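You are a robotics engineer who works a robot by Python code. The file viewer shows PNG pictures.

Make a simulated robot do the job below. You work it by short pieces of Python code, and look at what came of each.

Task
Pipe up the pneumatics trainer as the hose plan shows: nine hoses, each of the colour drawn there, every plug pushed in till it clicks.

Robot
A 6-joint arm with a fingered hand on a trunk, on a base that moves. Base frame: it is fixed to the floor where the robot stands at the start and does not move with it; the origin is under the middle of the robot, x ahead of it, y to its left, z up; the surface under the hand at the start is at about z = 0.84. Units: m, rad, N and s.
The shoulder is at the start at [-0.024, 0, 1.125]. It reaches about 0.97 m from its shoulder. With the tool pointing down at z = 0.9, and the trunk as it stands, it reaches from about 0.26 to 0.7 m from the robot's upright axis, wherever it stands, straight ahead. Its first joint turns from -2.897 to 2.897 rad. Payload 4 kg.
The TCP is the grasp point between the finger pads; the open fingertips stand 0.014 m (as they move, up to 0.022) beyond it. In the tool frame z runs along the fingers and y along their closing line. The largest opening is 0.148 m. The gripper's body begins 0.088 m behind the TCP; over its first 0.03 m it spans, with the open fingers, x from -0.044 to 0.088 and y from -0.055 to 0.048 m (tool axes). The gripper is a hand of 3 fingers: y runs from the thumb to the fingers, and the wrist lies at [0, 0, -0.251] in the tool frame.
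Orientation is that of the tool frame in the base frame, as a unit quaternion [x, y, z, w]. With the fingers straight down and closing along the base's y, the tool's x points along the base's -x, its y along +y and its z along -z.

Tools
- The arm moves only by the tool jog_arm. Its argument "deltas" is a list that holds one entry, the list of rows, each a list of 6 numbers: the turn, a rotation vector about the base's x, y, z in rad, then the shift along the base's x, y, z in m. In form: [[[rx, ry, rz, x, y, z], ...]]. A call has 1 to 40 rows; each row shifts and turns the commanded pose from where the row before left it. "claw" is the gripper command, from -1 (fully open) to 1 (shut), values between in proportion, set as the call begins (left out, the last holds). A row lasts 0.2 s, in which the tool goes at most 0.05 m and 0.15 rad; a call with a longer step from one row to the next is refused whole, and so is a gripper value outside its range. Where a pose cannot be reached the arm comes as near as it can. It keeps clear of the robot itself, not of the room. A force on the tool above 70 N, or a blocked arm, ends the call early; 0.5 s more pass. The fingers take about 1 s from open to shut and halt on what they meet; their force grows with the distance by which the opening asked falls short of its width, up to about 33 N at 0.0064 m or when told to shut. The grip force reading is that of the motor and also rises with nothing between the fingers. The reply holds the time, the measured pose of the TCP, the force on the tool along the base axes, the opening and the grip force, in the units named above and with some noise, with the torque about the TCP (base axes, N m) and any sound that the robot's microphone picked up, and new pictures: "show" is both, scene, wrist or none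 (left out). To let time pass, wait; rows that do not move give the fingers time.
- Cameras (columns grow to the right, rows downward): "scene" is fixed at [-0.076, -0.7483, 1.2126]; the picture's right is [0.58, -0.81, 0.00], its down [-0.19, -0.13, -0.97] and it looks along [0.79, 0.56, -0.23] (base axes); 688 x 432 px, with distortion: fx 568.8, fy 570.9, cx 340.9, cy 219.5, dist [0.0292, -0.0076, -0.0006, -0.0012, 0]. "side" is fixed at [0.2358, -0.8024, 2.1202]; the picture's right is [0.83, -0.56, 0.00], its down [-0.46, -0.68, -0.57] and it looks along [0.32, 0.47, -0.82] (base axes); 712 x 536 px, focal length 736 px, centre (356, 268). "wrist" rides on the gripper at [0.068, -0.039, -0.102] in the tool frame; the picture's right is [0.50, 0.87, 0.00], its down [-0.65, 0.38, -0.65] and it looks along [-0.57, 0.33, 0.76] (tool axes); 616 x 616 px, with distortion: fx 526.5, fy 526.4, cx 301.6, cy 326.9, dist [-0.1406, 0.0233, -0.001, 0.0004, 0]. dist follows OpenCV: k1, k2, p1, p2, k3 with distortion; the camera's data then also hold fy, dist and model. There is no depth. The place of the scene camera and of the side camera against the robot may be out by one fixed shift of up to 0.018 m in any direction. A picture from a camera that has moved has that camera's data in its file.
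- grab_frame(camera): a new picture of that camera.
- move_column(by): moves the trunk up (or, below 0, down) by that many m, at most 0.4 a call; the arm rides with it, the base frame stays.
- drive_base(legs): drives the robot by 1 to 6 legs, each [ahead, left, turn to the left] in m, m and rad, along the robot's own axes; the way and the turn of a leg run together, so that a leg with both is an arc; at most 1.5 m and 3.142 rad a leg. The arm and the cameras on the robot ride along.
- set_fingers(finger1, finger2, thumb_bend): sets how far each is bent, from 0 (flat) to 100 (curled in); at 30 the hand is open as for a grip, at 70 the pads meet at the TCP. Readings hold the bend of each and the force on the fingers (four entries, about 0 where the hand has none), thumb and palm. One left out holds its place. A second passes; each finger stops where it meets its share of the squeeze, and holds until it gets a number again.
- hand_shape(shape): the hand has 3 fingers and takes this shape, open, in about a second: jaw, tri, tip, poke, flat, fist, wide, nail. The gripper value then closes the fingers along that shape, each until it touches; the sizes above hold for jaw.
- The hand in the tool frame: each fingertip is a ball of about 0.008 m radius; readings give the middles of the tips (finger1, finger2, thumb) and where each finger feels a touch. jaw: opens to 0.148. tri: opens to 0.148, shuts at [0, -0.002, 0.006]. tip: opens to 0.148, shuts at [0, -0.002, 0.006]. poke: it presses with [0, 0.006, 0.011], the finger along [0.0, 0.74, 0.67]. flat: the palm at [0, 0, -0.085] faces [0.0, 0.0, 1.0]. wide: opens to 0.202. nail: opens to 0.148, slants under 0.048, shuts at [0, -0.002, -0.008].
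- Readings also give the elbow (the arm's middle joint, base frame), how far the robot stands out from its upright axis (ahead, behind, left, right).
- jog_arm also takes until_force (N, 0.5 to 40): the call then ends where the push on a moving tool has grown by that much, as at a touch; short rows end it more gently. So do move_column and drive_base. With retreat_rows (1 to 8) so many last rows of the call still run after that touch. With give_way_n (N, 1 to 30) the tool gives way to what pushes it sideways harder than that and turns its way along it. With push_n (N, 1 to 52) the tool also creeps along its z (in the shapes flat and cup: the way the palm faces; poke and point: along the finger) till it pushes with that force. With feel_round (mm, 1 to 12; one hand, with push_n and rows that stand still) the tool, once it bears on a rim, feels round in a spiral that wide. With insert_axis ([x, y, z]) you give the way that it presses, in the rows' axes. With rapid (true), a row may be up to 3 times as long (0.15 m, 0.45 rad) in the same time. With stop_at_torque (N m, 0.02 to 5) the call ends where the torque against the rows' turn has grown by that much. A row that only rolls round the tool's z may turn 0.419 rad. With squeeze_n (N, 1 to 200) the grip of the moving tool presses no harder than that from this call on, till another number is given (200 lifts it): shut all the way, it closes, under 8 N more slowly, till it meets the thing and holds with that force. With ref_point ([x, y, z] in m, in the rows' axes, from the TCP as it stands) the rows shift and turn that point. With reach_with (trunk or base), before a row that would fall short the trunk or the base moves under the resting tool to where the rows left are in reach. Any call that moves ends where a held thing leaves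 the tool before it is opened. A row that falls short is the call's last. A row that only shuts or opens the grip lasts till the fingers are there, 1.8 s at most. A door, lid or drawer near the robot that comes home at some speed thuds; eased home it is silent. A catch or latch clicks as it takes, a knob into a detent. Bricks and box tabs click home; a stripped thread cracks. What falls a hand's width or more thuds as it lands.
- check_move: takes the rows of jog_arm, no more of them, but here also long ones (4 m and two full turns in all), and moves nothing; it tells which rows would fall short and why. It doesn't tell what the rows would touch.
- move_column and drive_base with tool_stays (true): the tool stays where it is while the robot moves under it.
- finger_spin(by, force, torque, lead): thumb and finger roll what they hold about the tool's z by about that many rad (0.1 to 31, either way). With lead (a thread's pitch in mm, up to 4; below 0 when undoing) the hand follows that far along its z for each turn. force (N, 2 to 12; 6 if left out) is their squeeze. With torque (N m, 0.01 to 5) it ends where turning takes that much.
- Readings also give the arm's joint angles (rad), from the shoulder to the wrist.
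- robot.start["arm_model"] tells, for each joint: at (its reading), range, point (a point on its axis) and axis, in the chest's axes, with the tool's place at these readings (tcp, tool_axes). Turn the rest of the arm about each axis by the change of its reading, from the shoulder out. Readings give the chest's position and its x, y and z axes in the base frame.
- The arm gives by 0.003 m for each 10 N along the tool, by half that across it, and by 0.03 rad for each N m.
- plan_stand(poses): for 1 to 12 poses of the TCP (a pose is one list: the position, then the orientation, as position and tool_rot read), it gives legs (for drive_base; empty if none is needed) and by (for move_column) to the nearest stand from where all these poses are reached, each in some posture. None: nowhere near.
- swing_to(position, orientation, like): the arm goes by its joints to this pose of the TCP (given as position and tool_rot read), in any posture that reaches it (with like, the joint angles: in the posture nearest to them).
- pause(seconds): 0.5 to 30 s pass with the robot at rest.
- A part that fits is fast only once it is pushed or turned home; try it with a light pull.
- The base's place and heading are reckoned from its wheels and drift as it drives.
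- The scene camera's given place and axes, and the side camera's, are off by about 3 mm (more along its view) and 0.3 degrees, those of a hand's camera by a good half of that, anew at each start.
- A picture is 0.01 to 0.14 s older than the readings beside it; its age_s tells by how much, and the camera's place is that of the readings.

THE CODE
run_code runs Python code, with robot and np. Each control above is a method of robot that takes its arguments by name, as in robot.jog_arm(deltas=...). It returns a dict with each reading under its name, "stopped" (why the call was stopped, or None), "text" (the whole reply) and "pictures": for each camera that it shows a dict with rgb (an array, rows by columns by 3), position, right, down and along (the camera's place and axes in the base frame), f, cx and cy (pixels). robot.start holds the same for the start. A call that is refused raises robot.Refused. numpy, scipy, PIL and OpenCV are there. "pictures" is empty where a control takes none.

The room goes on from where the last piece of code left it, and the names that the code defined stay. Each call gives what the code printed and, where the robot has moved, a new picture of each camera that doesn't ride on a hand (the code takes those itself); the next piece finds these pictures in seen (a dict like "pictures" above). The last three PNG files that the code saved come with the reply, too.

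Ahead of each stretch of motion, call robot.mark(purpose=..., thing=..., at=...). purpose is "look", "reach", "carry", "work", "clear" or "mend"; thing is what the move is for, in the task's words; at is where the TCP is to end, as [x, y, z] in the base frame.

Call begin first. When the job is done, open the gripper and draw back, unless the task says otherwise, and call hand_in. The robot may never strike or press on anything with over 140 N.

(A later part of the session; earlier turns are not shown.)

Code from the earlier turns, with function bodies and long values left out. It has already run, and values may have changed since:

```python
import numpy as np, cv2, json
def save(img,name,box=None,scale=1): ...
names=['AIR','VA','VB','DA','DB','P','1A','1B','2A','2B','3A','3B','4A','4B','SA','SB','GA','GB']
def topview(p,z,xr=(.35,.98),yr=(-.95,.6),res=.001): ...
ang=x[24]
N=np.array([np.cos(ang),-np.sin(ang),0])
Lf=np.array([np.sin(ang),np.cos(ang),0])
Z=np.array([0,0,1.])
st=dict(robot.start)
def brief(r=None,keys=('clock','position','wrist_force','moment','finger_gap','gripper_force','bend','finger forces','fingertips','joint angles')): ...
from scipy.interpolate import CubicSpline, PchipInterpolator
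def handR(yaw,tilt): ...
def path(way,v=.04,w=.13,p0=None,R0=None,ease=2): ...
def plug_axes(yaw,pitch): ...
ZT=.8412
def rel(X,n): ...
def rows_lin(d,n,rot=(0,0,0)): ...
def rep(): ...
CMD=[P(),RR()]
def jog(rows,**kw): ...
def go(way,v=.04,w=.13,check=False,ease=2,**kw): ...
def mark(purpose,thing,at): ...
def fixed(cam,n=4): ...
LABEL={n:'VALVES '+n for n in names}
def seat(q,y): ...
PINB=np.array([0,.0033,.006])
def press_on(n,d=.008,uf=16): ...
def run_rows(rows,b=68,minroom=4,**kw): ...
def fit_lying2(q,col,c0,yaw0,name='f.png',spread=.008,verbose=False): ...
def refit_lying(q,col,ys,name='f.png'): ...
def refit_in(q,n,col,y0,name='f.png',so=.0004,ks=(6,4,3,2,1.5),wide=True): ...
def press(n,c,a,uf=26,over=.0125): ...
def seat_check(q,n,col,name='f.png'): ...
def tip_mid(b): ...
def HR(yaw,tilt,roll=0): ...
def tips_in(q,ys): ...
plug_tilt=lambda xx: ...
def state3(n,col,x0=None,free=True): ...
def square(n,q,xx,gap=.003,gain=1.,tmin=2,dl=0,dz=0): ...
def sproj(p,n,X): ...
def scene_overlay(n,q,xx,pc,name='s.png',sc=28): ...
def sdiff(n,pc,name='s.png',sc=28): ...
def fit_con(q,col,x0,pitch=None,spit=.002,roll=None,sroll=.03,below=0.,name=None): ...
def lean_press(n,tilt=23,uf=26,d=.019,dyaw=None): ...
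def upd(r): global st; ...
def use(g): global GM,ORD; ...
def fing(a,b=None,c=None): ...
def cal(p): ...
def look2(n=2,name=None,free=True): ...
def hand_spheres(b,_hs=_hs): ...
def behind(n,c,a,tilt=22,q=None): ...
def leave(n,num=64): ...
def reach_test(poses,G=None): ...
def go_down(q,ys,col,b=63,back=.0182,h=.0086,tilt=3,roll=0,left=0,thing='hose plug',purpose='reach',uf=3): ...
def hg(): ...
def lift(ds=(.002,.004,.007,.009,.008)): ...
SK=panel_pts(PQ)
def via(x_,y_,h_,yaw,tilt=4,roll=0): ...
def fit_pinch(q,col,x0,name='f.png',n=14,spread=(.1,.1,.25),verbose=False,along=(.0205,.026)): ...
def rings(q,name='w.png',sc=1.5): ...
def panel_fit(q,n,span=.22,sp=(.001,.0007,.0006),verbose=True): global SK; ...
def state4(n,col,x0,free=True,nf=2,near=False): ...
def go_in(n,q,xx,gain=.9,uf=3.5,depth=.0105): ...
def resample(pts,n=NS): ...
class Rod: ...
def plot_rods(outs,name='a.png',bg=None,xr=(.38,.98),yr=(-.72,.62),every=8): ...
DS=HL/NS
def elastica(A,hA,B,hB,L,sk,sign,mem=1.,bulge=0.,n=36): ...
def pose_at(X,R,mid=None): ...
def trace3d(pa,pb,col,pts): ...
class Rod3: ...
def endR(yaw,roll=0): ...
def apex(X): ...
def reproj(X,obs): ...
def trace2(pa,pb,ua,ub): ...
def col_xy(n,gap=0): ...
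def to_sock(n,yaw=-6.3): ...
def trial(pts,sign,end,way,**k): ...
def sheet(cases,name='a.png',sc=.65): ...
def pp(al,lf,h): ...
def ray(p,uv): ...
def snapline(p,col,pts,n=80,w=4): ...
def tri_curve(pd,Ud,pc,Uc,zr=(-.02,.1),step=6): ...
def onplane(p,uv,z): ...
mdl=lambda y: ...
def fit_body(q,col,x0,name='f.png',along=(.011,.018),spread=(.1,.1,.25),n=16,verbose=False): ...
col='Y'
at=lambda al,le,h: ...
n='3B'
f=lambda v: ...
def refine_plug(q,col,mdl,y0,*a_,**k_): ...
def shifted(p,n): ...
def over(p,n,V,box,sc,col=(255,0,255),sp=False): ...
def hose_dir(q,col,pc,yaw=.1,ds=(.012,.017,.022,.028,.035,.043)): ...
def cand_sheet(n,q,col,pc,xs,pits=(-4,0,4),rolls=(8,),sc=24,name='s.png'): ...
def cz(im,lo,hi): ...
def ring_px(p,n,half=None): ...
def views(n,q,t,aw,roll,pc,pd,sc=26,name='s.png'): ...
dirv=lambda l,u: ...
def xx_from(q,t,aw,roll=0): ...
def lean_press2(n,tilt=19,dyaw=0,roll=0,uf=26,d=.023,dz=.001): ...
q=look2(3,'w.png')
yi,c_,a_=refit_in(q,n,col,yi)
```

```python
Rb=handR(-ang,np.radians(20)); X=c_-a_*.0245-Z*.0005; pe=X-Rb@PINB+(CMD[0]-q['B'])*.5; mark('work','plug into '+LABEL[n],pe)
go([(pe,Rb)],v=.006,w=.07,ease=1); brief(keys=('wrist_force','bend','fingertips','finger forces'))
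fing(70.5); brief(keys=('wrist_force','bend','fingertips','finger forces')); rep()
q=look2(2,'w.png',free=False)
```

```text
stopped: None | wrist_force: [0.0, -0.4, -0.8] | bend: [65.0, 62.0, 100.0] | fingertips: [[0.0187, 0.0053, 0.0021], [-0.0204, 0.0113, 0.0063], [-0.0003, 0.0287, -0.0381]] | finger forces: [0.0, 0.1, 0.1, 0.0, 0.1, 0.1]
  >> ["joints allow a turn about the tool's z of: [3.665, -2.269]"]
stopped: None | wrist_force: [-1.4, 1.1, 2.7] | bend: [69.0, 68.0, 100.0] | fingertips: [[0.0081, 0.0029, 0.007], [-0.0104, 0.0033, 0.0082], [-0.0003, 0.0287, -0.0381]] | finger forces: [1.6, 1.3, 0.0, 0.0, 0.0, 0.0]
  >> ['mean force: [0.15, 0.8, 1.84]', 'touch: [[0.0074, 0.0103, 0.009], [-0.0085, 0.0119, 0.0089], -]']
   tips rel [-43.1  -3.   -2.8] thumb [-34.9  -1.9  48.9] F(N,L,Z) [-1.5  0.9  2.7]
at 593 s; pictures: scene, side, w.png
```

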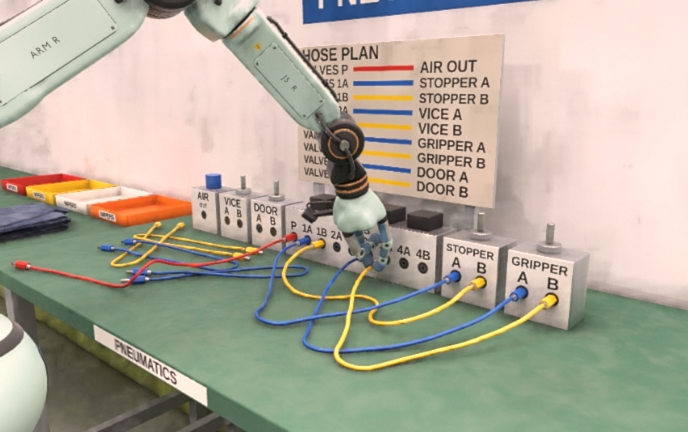

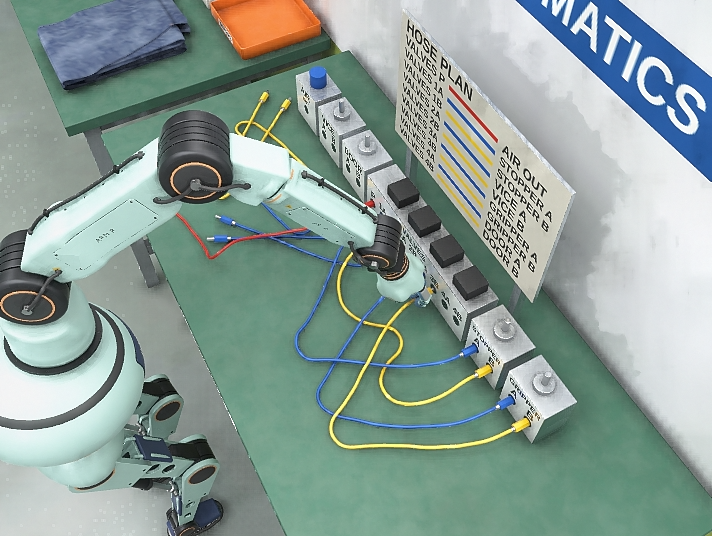

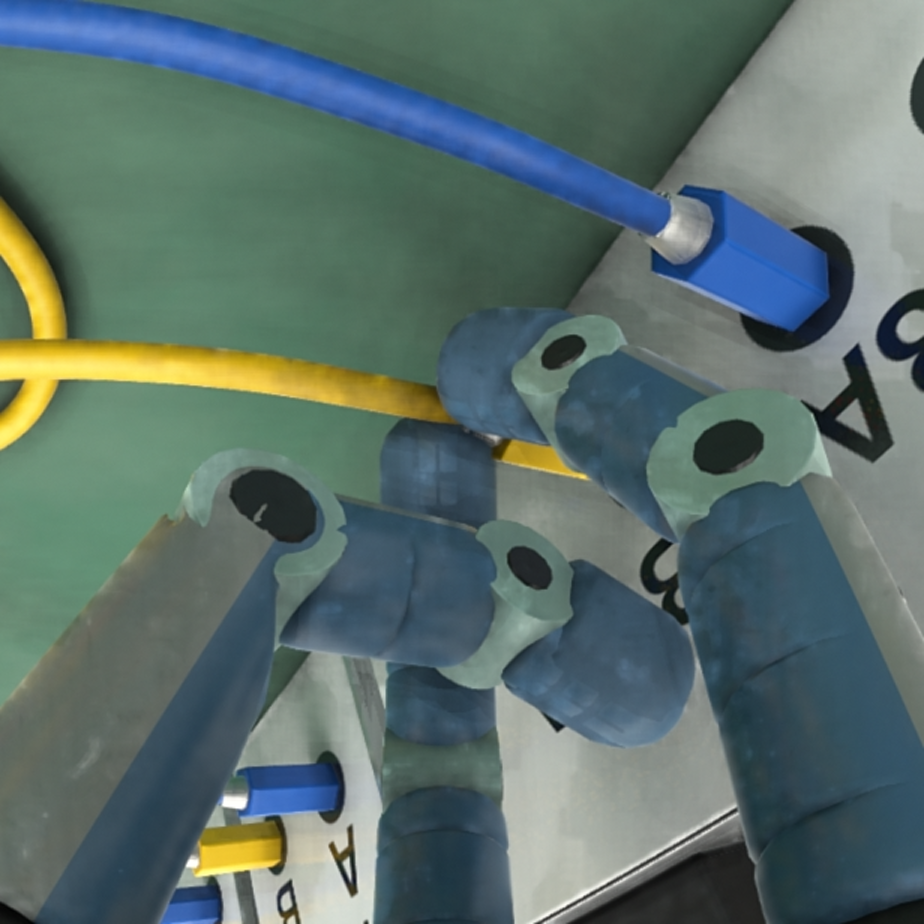

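```python
ok=press(n,c_,a_); print(ok)
if not ok: ok=press_on(n); print(ok)
```

```text
stopped: None | clock: 595.7 | wrist_force: [-23.4, 5.9, 3.4] | bend: [72.0, 69.0, 100.0] | finger forces: [13.4, 9.6, 0.0, 0.0, 0.1, 0.0] | fingertips: [[0.0056, -0.0019, 0.0049], [-0.0122, -0.002, 0.0055], [0.0006, 0.0281, -0.0403]]
  >> ['touch: [[0.0036, 0.0031, 0.0072], [-0.01, 0.0041, 0.0064], -]', "joints allow a turn about the tool's z of: [3.491, -2.269]", 'heard: snap']
   tips rel [-35.7  -1.1  -2.2] thumb [-22.6   2.7  50.8] F(N,L,Z) [-23.9   3.3   3.4]
True
at 596 s; pictures: scene, side
```

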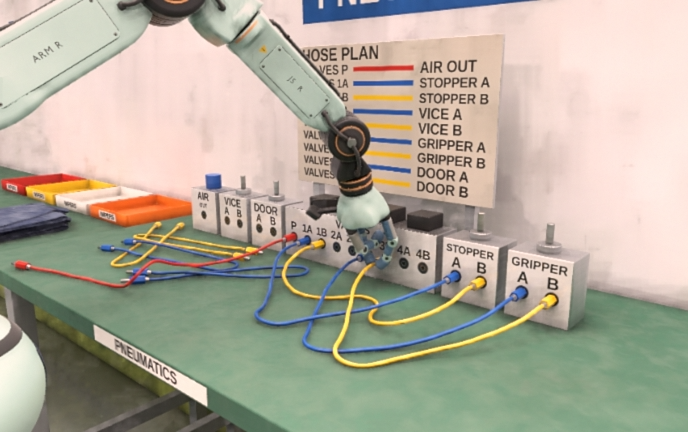

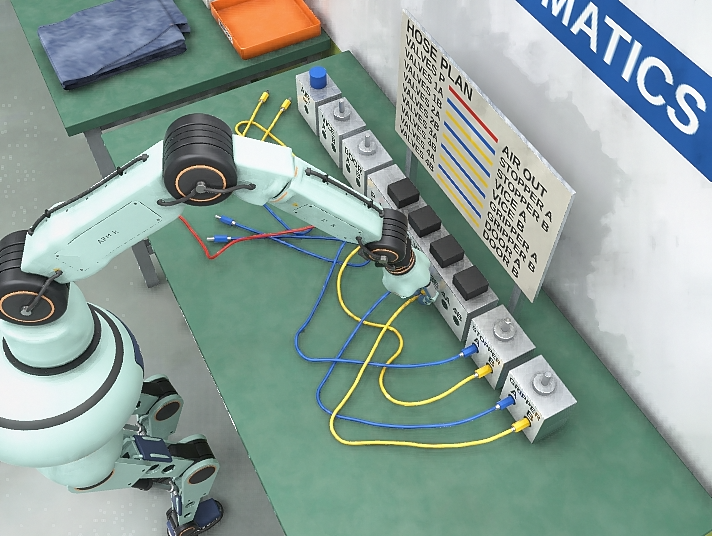

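```python
def leave2(n,num=63,num2=None,to=-.046):
    tgt=lambda: to-rel(CMD[0]+CMD[1]@PINB,n)[0]; mark('clear','plug in '+LABEL[n],CMD[0]+N*tgt())
    for k in range(3):
        d=tgt()
        if d>-.003: break
        r=jog(rows_lin(N*d,max(1,int(np.ceil(-d/.005)))))
        if 'heard' in r['text']: print([l for l in r['text'].split('\n') if 'heard' in l])
        if not r['stopped']: break
    fing(num,num2); rep(); print(st['fingertips'])
leave2(n)
q=look2(3,'w.png'); panel_fit(q,n); seat_check(q,n,col)
pd=fixed('side',8); pc=fixed('scene',8)
save(topview(pd,ZT+.005,xr=(.38,.98),yr=(-.25,.62),res=.0007),'s.png')
```

```text
tips rel [-39.6  -1.1   3.9] thumb [-37.3  -1.   52.2] F(N,L,Z) [ 0.3  0.6 -0.1]
[[0.0177, 0.0101, 0.006], [-0.0177, 0.0097, 0.0059], [-0.0002, 0.0287, -0.0386]]
   ring arcs {'2B': 5, '3A': 20, '3B': 20, 'SA': 45, 'SB': 18} shift [-1.6  0.4  0.5]
3B ring pts 27 shift [-0.1  0.1] DEPTH 14.72 [ -0.2   1.3 -13.9] [ 0.44 -0.17] fit 0.08 64
at 599 s; pictures: scene, side, w.png, f.png, s.png
```

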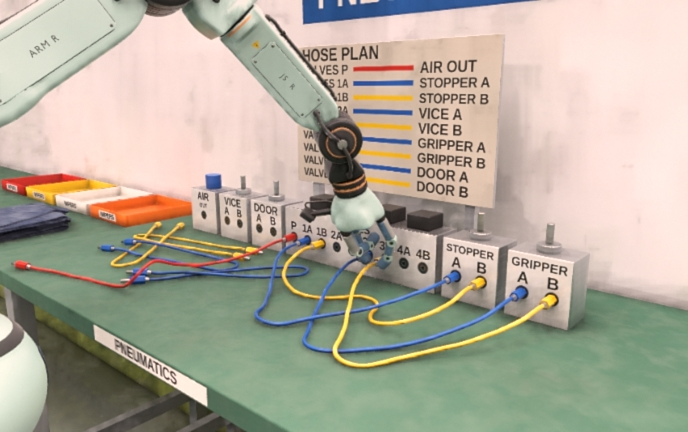

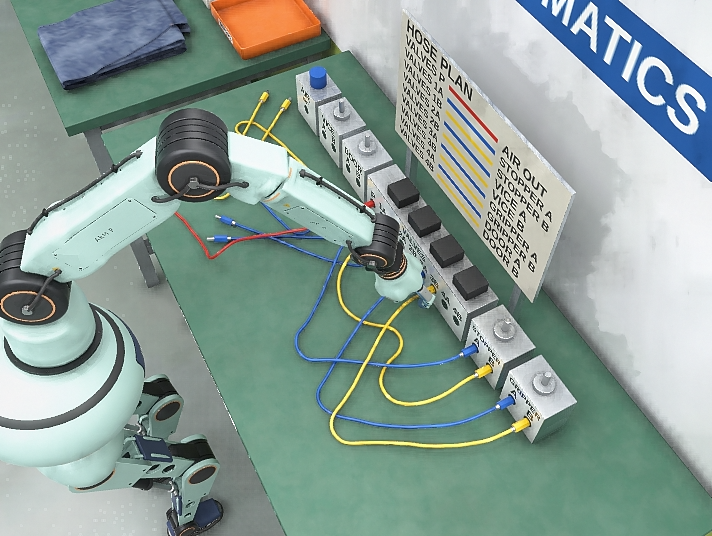

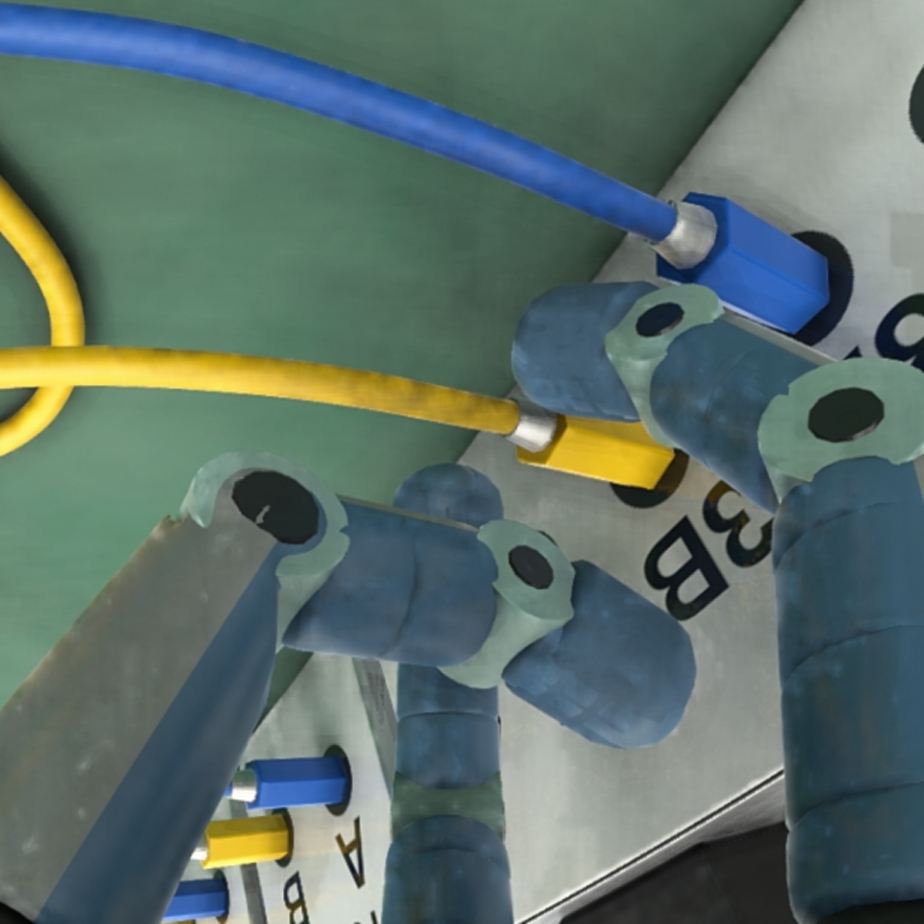

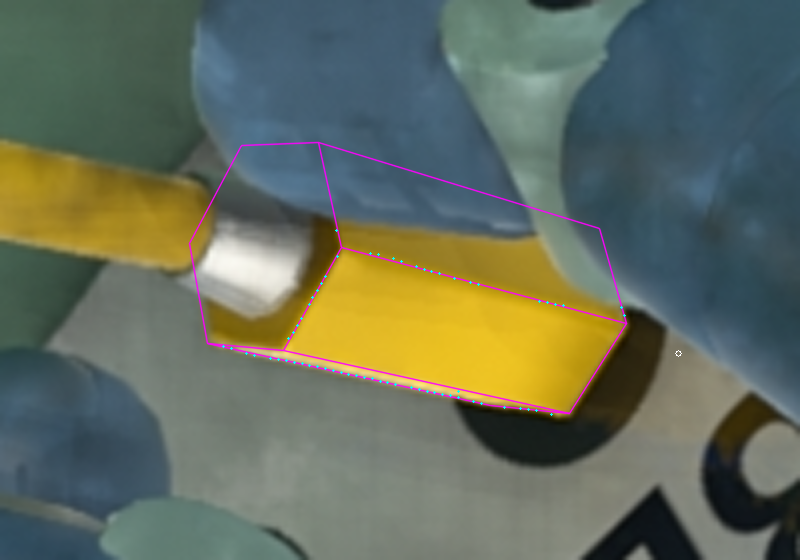

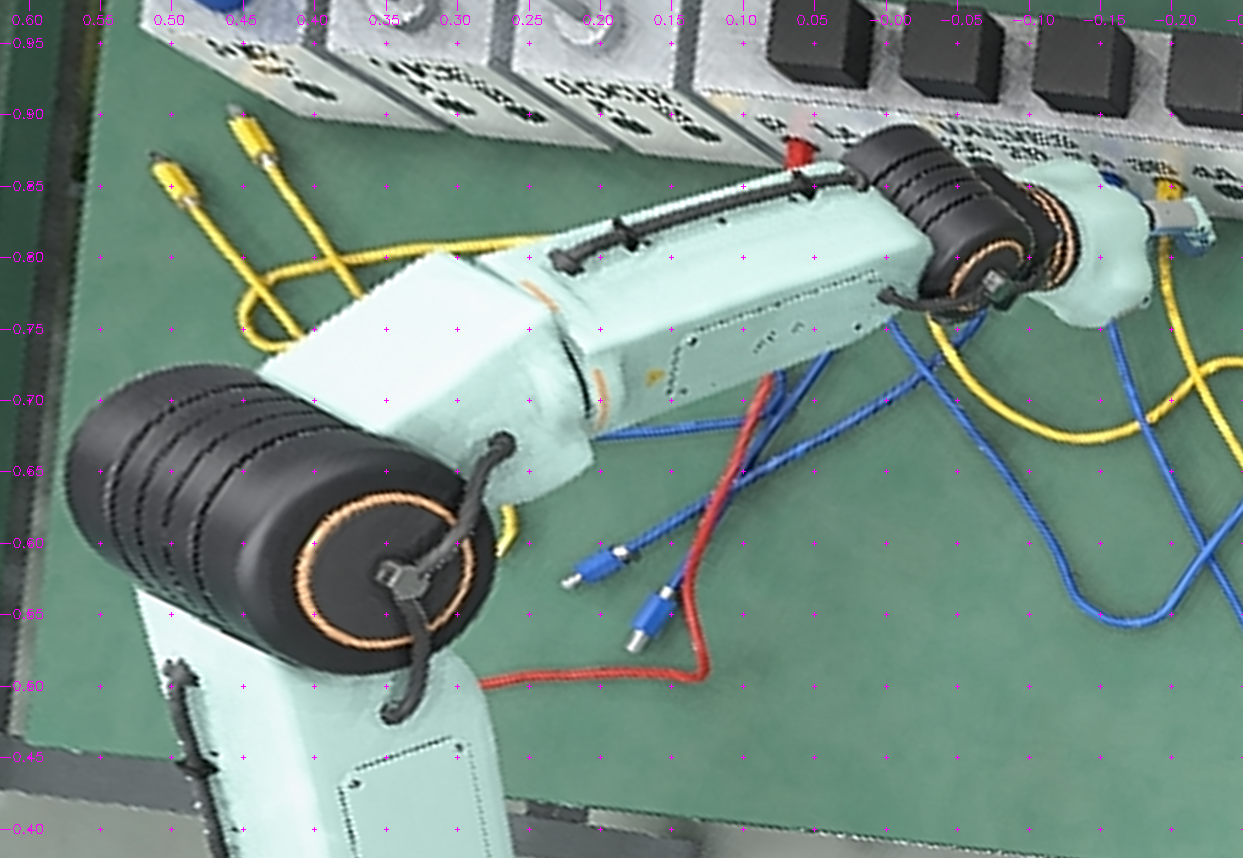

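```python
fpx=lambda X: np.round(np.c_[(.62-np.array(X)[:,1])*1000,(.98-np.array(X)[:,0])*1000]).astype(np.int32)
def schematic(hoses):
    im=np.full((600,1340,3),(70,115,90),np.uint8); cv2.polylines(im,[fpx([(.46,.6),(.395,0),(.32,-.7)])],False,(200,200,200),2); cv2.polylines(im,[fpx([(.46,.6),(.98,.54)])],False,(200,200,200),2)
    for nm in names:
        u=fpx([SK[nm][:2]])[0]; cv2.circle(im,tuple(u),5,(0,0,0),-1); cv2.putText(im,nm,(u[0]-12,u[1]-10),0,.5,(255,255,255),1)
    for pts,c in hoses:
        pts=np.array(pts,float); s=np.r_[0,np.cumsum(np.linalg.norm(np.diff(pts,axis=0),axis=1))]; cv2.polylines(im,[fpx(PchipInterpolator(s,pts)(np.linspace(0,s[-1],80)))],False,c,4,cv2.LINE_AA)
    return im
cR,cY,cB=(220,40,40),(240,210,30),(50,90,230)
REDP=[(.85,.037),(.76,.048),(.66,.078),(.57,.11),(.51,.122),(.508,.18),(.495,.3),(.465,.43)]
B1P=[(.707,.392),(.73,.25),(.742,.12),(.72,.072),(.69,.085),(.675,.2),(.648,.392)]
Y2P=[(.818,.14),(.808,.3),(.79,.42),(.765,.45),(.737,.43),(.755,.3),(.771,.135)]
Y1P=[(.836,.487),(.72,.385),(.6,.315),(.582,.275),(.61,.258),(.74,.35),(.866,.437)]
DONE=[([(.81,0),(.73,-.02),(.6,-.11),(.545,-.17),(.6,-.24),(.72,-.34),(.78,-.36)],cB),([(.81,-.045),(.72,-.07),(.67,-.14),(.725,-.24),(.63,-.34),(.72,-.41),(.78,-.41)],cY),([(.8,-.17),(.68,-.19),(.55,-.26),(.52,-.3),(.6,-.41),(.77,-.48)],cB),([(.79,-.21),(.65,-.27),(.52,-.37),(.55,-.42),(.76,-.53)],cY)]
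BG=schematic([(REDP,cR),(B1P,cB),(Y2P,cY),(Y1P,cY)]+DONE)
B2P=[(.594,.185),(.64,.105),(.695,0),(.745,-.058),(.785,-.068),(.798,-.04),(.77,0),(.72,.045),(.645,.10),(.562,.152)]
tail=[(.50,-.12,260),(.56,-.27,300),(.64,-.27,345)]+to_sock('4A',353.7)
import time as _t; t0=_t.time()
rods=sheet([(B2P,1,'A',[(.54,.2,160),(.49,.12,215),(.48,0,250)]+tail),
 (B2P,1,'A',[(.56,.30,110),(.55,.40,130),(.49,.36,200),(.48,.2,250),(.48,0,260)]+tail),
 (B2P,1,'A',[(.62,.30,95),(.65,.42,100),(.58,.42,180),(.52,.25,245),(.50,0,260)]+tail),
 (B2P,1,'A',[(.56,.16,170),(.56,.05,230),(.56,-.12,265),(.58,-.25,300),(.65,-.26,345)]+to_sock('4A',353.7))]); print(_t.time()-t0)
```

```text
free end [0.541 0.189] 133 least x 0.541
end curvature: max 17.0 last -6.0
   free end [0.457 0.234] 114 least x 0.434
end curvature: max 18.0 last -11.0
   free end [0.43  0.213] 126 least x 0.417
end curvature: max 18.0 last -11.0
   free end [0.561 0.159] 144 least x 0.561
end curvature: max 20.0 last -7.0
4.451666593551636
at 599 s; pictures: a.png
```

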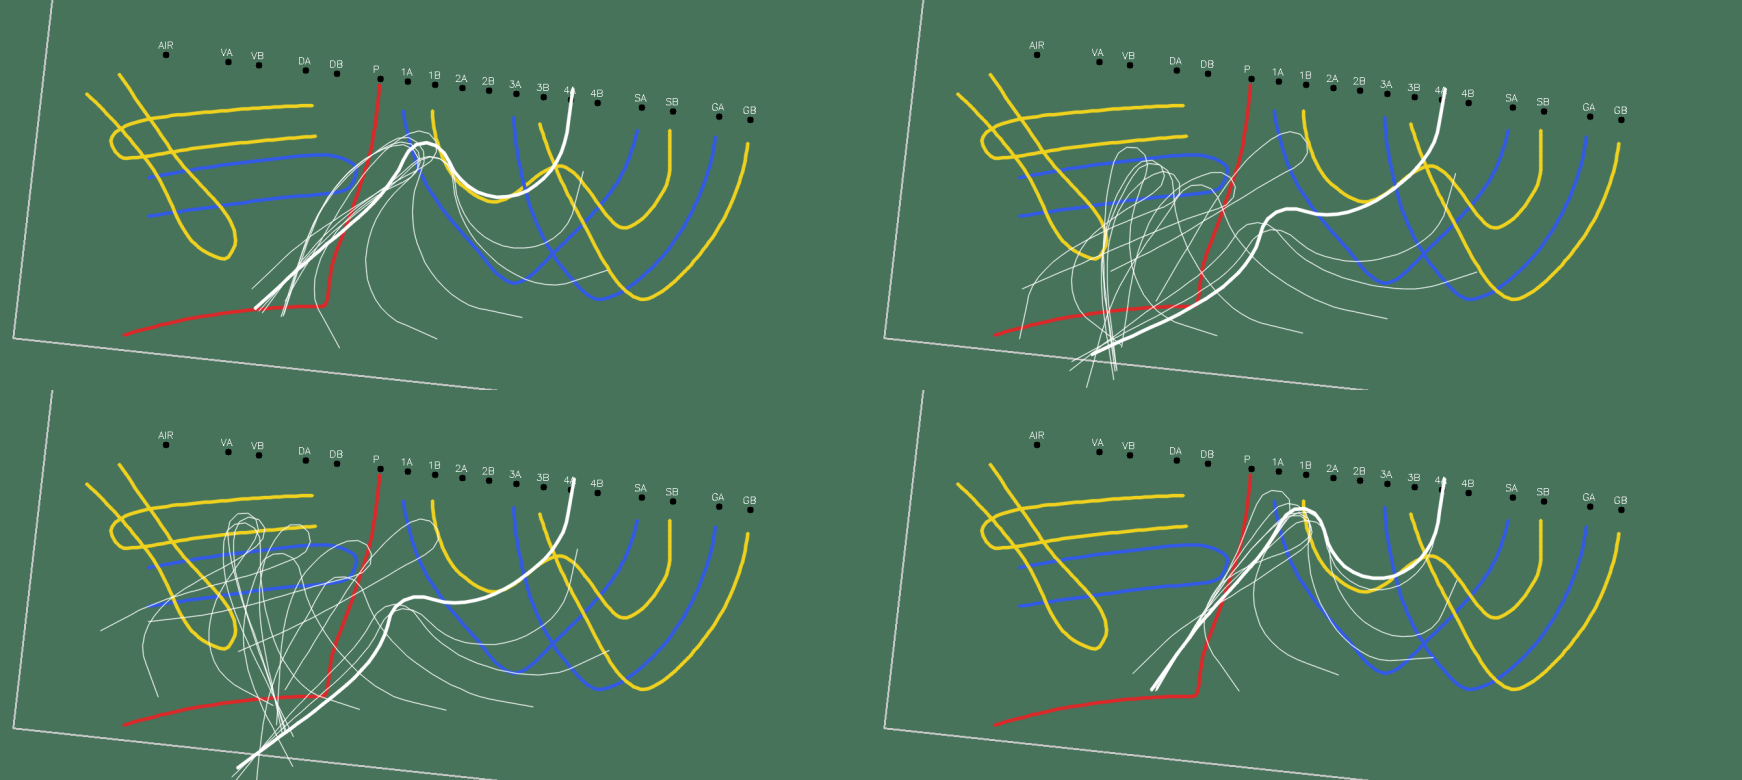

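```python
edge_x=lambda y: .395+.108*y
red_y=lambda x: np.interp(x,[.51,.57,.66,.76,.85],[.122,.11,.078,.048,.037])
def evalB2(way):
    rod,out=trial(B2P,1,'A',way); mg=1; ext=-1; ok=False; crossed=False
    for X,k in out:
        d=(X[-1]-X[-2])/DS; nose=X[-1]+d*.05; mg=min(mg,min((p[0]-edge_x(p[1])) for p in (nose,X[-1],X[-6])))
        if not crossed:
            if X[0,1]<red_y(X[0,0]): crossed=True
            else: ext=max(ext,(X[:,1]-red_y(X[:,0])).min())
    X=out[-1][0]; d=X[-1]-X[-2]; return mg,ext,X[-1],np.degrees(np.arctan2(d[1],d[0])),max(abs(k) for _,k in out)
rng=np.random.default_rng(3); res=[]; t0=_t.time()
while _t.time()-t0<100:
    p1=(rng.uniform(.6,.78),rng.uniform(.24,.34),rng.uniform(60,120)); p2=(rng.uniform(.62,.8),rng.uniform(.34,.47),rng.uniform(70,190)); p3=(rng.uniform(.56,.78),rng.uniform(.2,.4),rng.uniform(190,260)); p4=(rng.uniform(.54,.72),rng.uniform(-.02,.1),rng.uniform(250,290))
    way=[p1,p2,p3,p4,(.6,-.2,290),(.66,-.27,335)]+to_sock('4A',353.7); mg,ext,Xb,yb_,km=evalB2(way); res.append((min(mg,.06)+2*min(ext,0),mg,ext,Xb,yb_,km,way))
res.sort(key=lambda t:-t[0]); print(len(res))
for r_ in res[:8]: print(np.round(r_[:3],3),r_[3].round(3),round(r_[4]),round(r_[5]),np.round(r_[6][:4],2).tolist())
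rods=sheet([(B2P,1,'A',r_[6]) for r_ in res[:4]])
```

```text
102
[0.06  0.079 0.05 ] [0.637 0.195] 129 20 [[0.68, 0.3, 104.27], [0.79, 0.38, 147.83], [0.71, 0.26, 190.1], [0.72, 0.02, 262.56]]
[0.06  0.096 0.036] [0.573 0.195] 137 20 [[0.76, 0.3, 88.28], [0.76, 0.34, 154.84], [0.64, 0.22, 236.24], [0.71, 0.0, 275.2]]
[0.06  0.062 0.096] [0.602 0.243] 121 18 [[0.65, 0.31, 103.33], [0.66, 0.45, 148.92], [0.71, 0.36, 220.0], [0.68, 0.09, 254.09]]
[0.06  0.091 0.055] [0.584 0.218] 130 18 [[0.75, 0.28, 88.78], [0.65, 0.43, 105.04], [0.75, 0.26, 229.33], [0.61, 0.05, 257.87]]
[0.06  0.094 0.068] [0.565 0.212] 133 18 [[0.77, 0.31, 72.82], [0.72, 0.43, 76.23], [0.71, 0.27, 231.28], [0.66, 0.06, 270.92]]
[0.06  0.075 0.052] [0.587 0.204] 133 19 [[0.7, 0.26, 89.71], [0.64, 0.4, 134.35], [0.73, 0.28, 191.37], [0.63, 0.0, 279.65]]
[0.06  0.079 0.045] [0.578 0.205] 133 18 [[0.67, 0.28, 114.57], [0.69, 0.39, 111.76], [0.67, 0.22, 228.27], [0.71, 0.05, 279.76]]
[0.06  0.09  0.065] [0.556 0.204] 136 18 [[0.77, 0.32, 104.64], [0.77, 0.45, 100.45], [0.67, 0.27, 208.32], [0.64, 0.02, 274.75]]
   free end [0.637 0.195] 129 least x 0.542
end curvature: max 20.0 last -8.0
   free end [0.573 0.195] 137 least x 0.558
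end curvature: max 20.0 last -8.0
   free end [0.602 0.243] 121 least x 0.524
end curvature: max 18.0 last -9.0
   free end [0.584 0.218] 130 least x 0.548
end curvature: max 18.0 last -9.0
at 599 s; pictures: a.png
```

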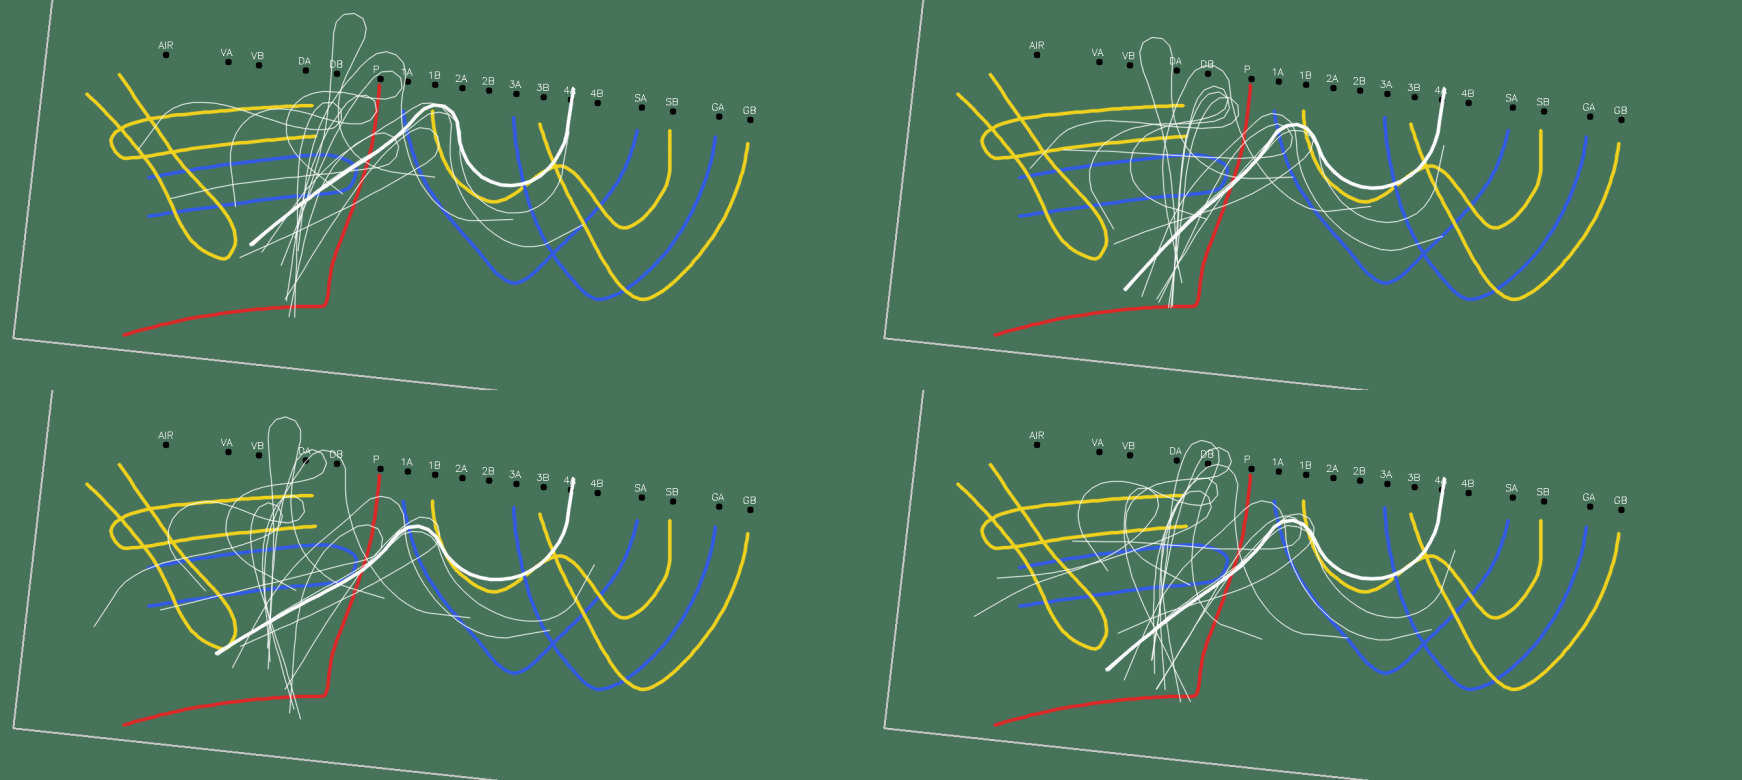

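```python
def evalB2(way):
    rod,out=trial(B2P,1,'A',way); mg=1; ext=-1; crossed=False; xm=0
    for j,(X,k) in enumerate(out):
        d=(X[-1]-X[-2])/DS; nose=X[-1]+d*.05; mg=min(mg,min((p[0]-edge_x(p[1])) for p in (nose,X[-1],X[-6])))
        m=X[:,1]>.07
        if m.any(): xm=max(xm,X[m,0].max())
        if not crossed:
            if X[0,1]<red_y(X[0,0]): crossed=True; ext=(X[:,1]-red_y(X[:,0]))[8:].min()
    X=out[-1][0]; d=X[-1]-X[-2]; return mg,ext,xm,X[-1],np.degrees(np.arctan2(d[1],d[0])),max(abs(k) for _,k in out)
res=[]; t0=_t.time()
while _t.time()-t0<150:
    p1=(rng.uniform(.62,.76),rng.uniform(.28,.42),rng.uniform(85,130)); p2=(rng.uniform(.52,.68),rng.uniform(.25,.38),rng.uniform(110,180)); p3=(rng.uniform(.5,.6),rng.uniform(.1,.2),rng.uniform(170,240)); p4=(rng.uniform(.52,.64),rng.uniform(-.1,0),rng.uniform(230,280))
    way=[p1,p2,p3,p4,(.59,-.22,290),(.66,-.27,335)]+to_sock('4A',353.7); mg,ext,xm,Xb,yb_,km=evalB2(way); res.append((min(mg,.05)+min(ext,0)-max(0,xm-.78),mg,ext,xm,Xb,yb_,km,way))
res.sort(key=lambda t:-t[0]); print(len(res))
for r_ in res[:8]: print(np.round(r_[:4],3),r_[4].round(3),round(r_[5]),round(r_[6]),np.round(r_[7][:4],2).tolist())
rods=sheet([(B2P,1,'A',r_[7]) for r_ in res[:4]])
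```

```text
197
[0.015 0.051 0.023 0.815] [0.517 0.198] 141 17 [[0.68, 0.36, 86.71], [0.58, 0.28, 145.14], [0.52, 0.14, 202.44], [0.54, -0.08, 258.61]]
[0.012 0.063 0.004 0.818] [0.528 0.192] 142 17 [[0.63, 0.33, 128.72], [0.6, 0.3, 127.21], [0.53, 0.1, 219.41], [0.52, -0.03, 231.91]]
[0.007 0.065 0.001 0.823] [0.529 0.189] 143 17 [[0.68, 0.33, 101.28], [0.65, 0.3, 124.62], [0.57, 0.2, 213.01], [0.52, -0.09, 245.28]]
[0.007 0.052 0.04  0.823] [0.517 0.193] 142 17 [[0.69, 0.37, 115.62], [0.6, 0.29, 157.27], [0.51, 0.13, 212.48], [0.56, -0.03, 267.62]]
[ 0.005  0.06  -0.008  0.817] [0.526 0.198] 140 17 [[0.63, 0.3, 91.75], [0.66, 0.32, 113.33], [0.52, 0.18, 213.83], [0.56, -0.1, 248.54]]
[0.004 0.052 0.037 0.826] [0.518 0.199] 140 17 [[0.67, 0.38, 89.3], [0.66, 0.34, 123.52], [0.51, 0.16, 229.04], [0.59, -0.1, 244.25]]
[0.003 0.053 0.03  0.827] [0.518 0.191] 143 17 [[0.67, 0.31, 123.81], [0.65, 0.34, 116.35], [0.54, 0.11, 236.38], [0.55, -0.01, 267.38]]
[0.003 0.035 0.02  0.813] [0.513 0.22 ] 134 17 [[0.62, 0.4, 106.62], [0.63, 0.31, 128.46], [0.5, 0.16, 207.17], [0.52, -0.09, 276.92]]
   free end [0.517 0.198] 141 least x 0.516
end curvature: max 17.0 last -9.0
   free end [0.528 0.192] 142 least x 0.527
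end curvature: max 17.0 last -9.0
   free end [0.529 0.189] 143 least x 0.529
end curvature: max 17.0 last -9.0
   free end [0.517 0.193] 142 least x 0.516
end curvature: max 17.0 last -9.0
at 599 s; pictures: a.png
```

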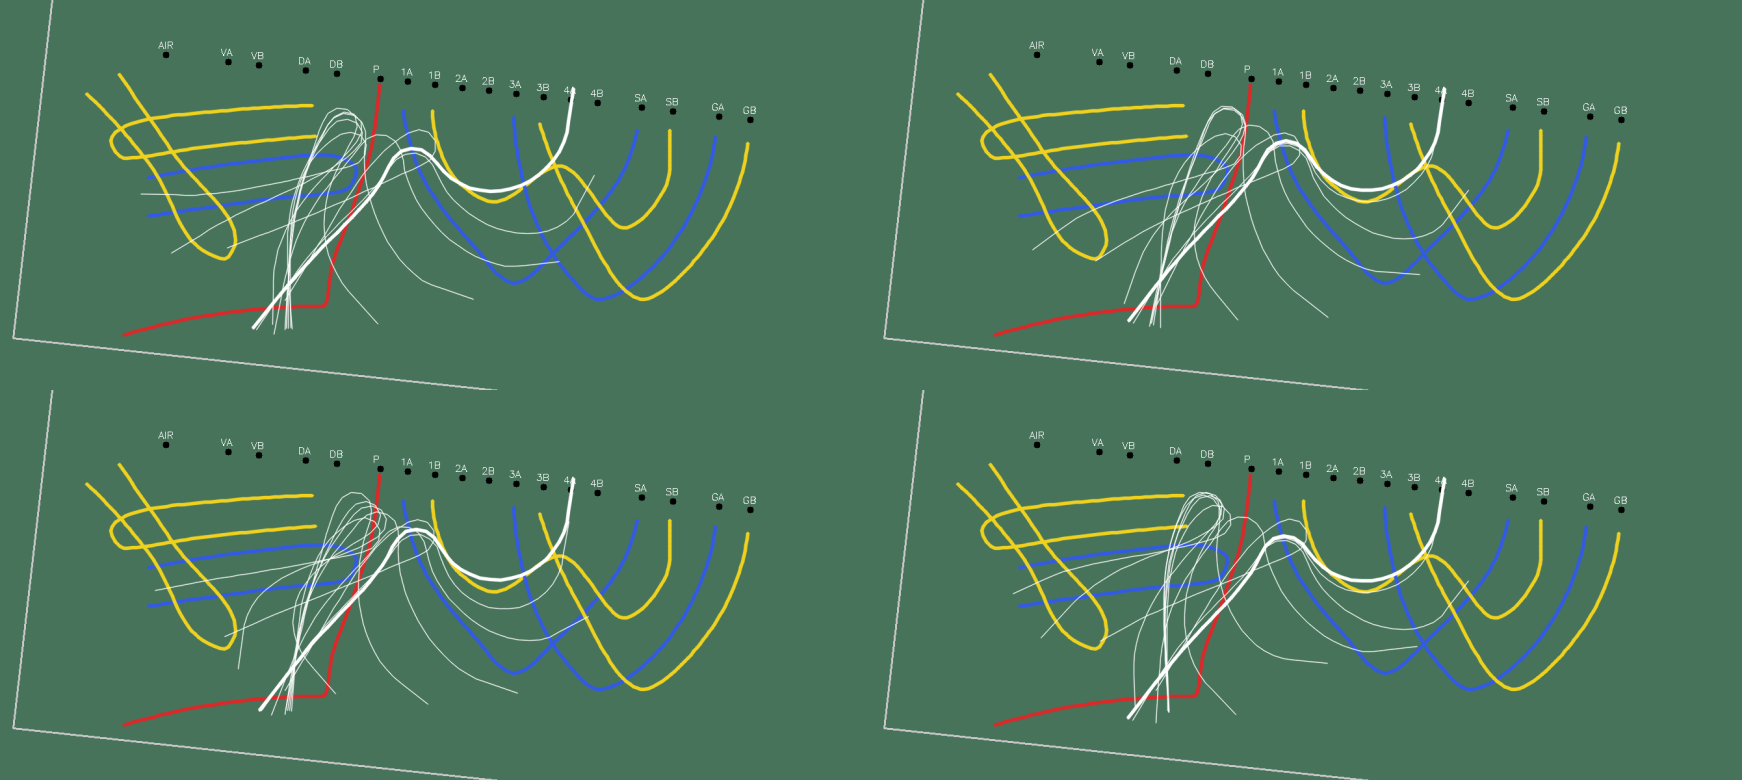

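```python
A_,B_=onplane(pd,(229.5,222),ZT+.007),onplane(pd,(215,216),ZT+.007); print(A_,B_)
c0=np.array([.5845,.2005,ZT+.0072]); yaw0=np.radians(120); col='B'
mark('clear','plug in VALVES 3B',CMD[0]-N*.05+Z*.06)
go([(CMD[0]-N*.015+Z*.025,CMD[1]),(CMD[0]-N*.06+Z*.065+Lf*.02,HR(-20,10))],v=.03,w=.12,ease=1)
use('M')
Rg=HR(120,3,8); g=c0*[1,1,0]+Z*(ZT+.040)-plug_axes(yaw0,0)[0]*.012-Rg@np.array([0,.0105,.003]); mark('reach','blue hose plug',g)
rows=path([(np.array([.66,0,ZT+.125]),HR(180,4,3)),(g+Z*.035,HR(128,3,7)),(g,Rg)],.042,.14,p0=CMD[0],R0=CMD[1],ease=1); run_rows(rows,b=59,claw=.1)
upd(robot.set_fingers(finger1=100)); fing(63.5,60.5,100); brief(keys=('clock','bend','fingertips')); print(hg())
q=look2(3,'w.png'); y=fit_lying2(q,col,c0,yaw0); ys=seat(q,y)
```

```text
[0.5873 0.1893 0.8482] [0.5689 0.2223 0.8482]
14 rows, least room 105.3 every row is in reach
stopped: None | clock: 604.3 | wrist_force: [0.1, -0.7, -0.1] | bend: [53.0, 48.0, 53.0] | finger forces: [0.1, 0.0, 0.0, 0.1, 0.1, 0.0] | fingertips: [[0.0361, 0.0208, 0.0024], [-0.0358, 0.0202, 0.0033], [-0.0007, -0.0404, 0.0033]] | joint angles: [-0.298, 0.497, 0.0, 1.969, -0.024, 0.698, 2.423]
  >> ["joints allow a turn about the tool's z of: [0.524, -5.411]"]
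stopped: None | clock: 606.7 | bend: [63.0, 61.0, 100.0] | fingertips: [[0.0175, 0.0107, 0.0058], [-0.0163, 0.0095, -0.0012], [0.0, 0.0193, -0.0447]]
  >> ['mean force: [-0.02, 0.19, -0.22]']
17.3
plug [0.5827 0.1969 0.8463] height 5.1 yaw,pitch,roll [122.7  -3.3  -1.6] fit 0.1 44 cost 346
   seated [0.5849 0.1965 0.849 ] axis height 7.8
at 607 s; pictures: scene, side, w.png, f.png
```

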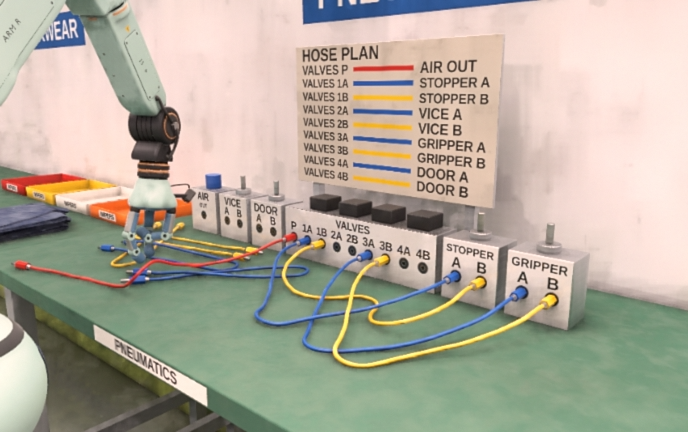

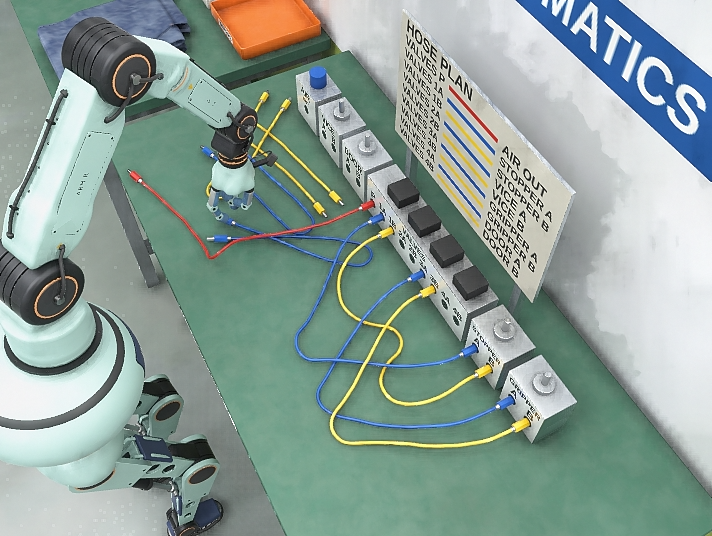

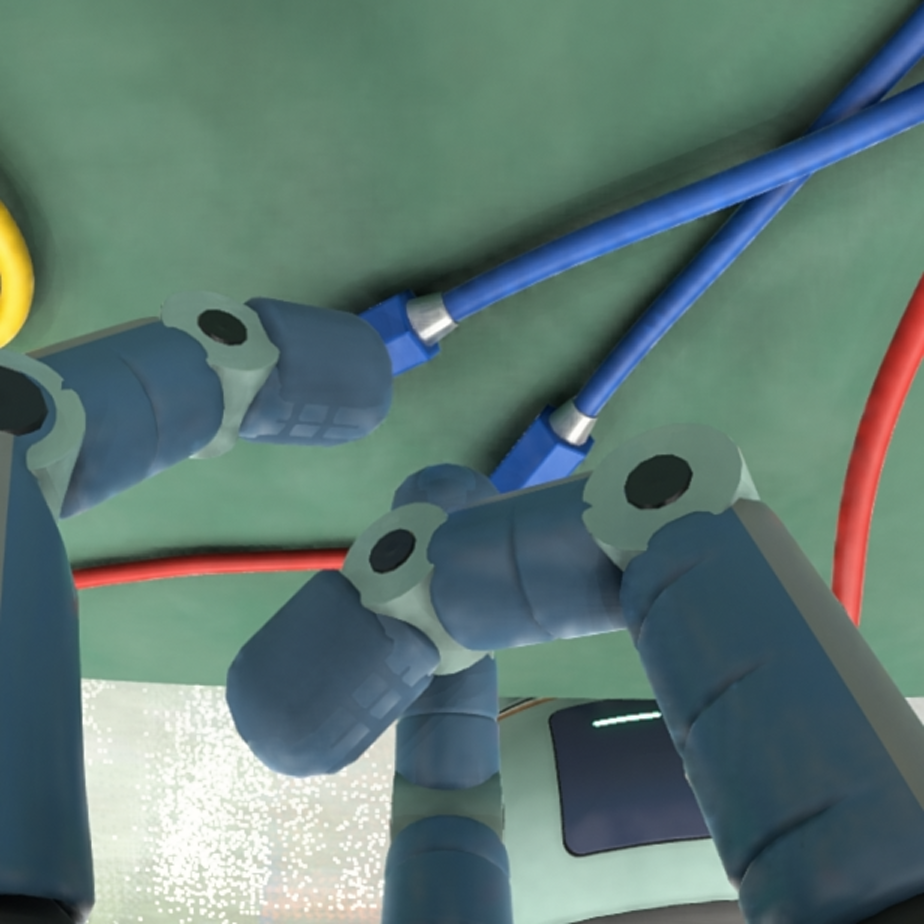

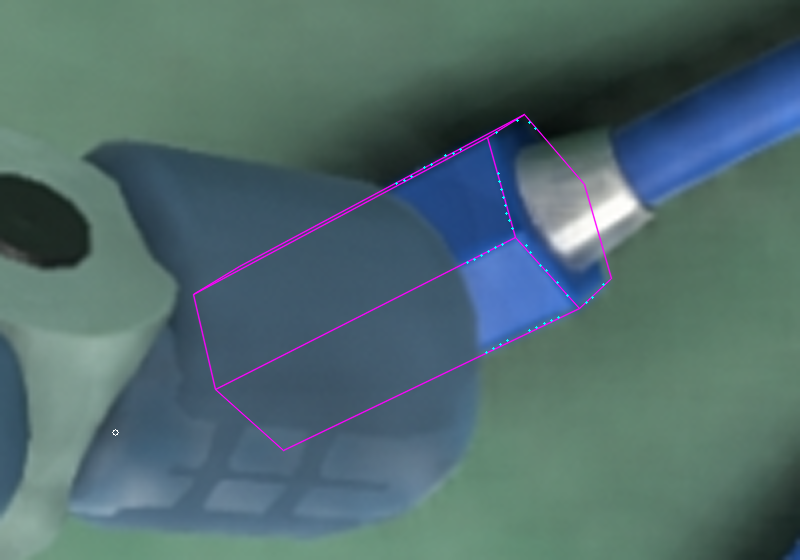

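```python
a,b_,_=plug_axes(ys[3],0); R1=HR(121,3,12.5); off=(CMD[0]-q['B'])*.4
at=lambda al,le,h: (pose_at(np.r_[ys[:2],ZT+h]+a*al+b_*le,R1)[0]+off,R1)
mark('reach','blue hose plug',at(-.008,0,.0086)[0])
go([at(-.0085,.0004,.023),at(-.008,.0004,.0085)],v=.006,w=.05,until_force=2.5,ease=1); brief(keys=('clock','wrist_force','finger forces','bend'))
q=look2(3,'w.png',free=False); y2=refit_lying(q,col,ys); r_=tips_in(q,y2)
```

```text
stopped: None | clock: 608.7 | wrist_force: [-0.8, -0.4, 0.4] | finger forces: [0.0, 0.0, 0.1, 0.1, 0.2, 0.0] | bend: [63.0, 61.0, 100.0]
  >> ["joints allow a turn about the tool's z of: [0.524, -5.411]"]
   refit [584.5 197.4 849. ] free z off -0.6 [120.4  -0.1  -0.8] fit 0.06 140
   tips (along,left,height) [[-7.2, 17.0, 8.6], [-8.4, -17.6, 8.3]]
at 609 s; pictures: scene, side, w.png, f.png
```

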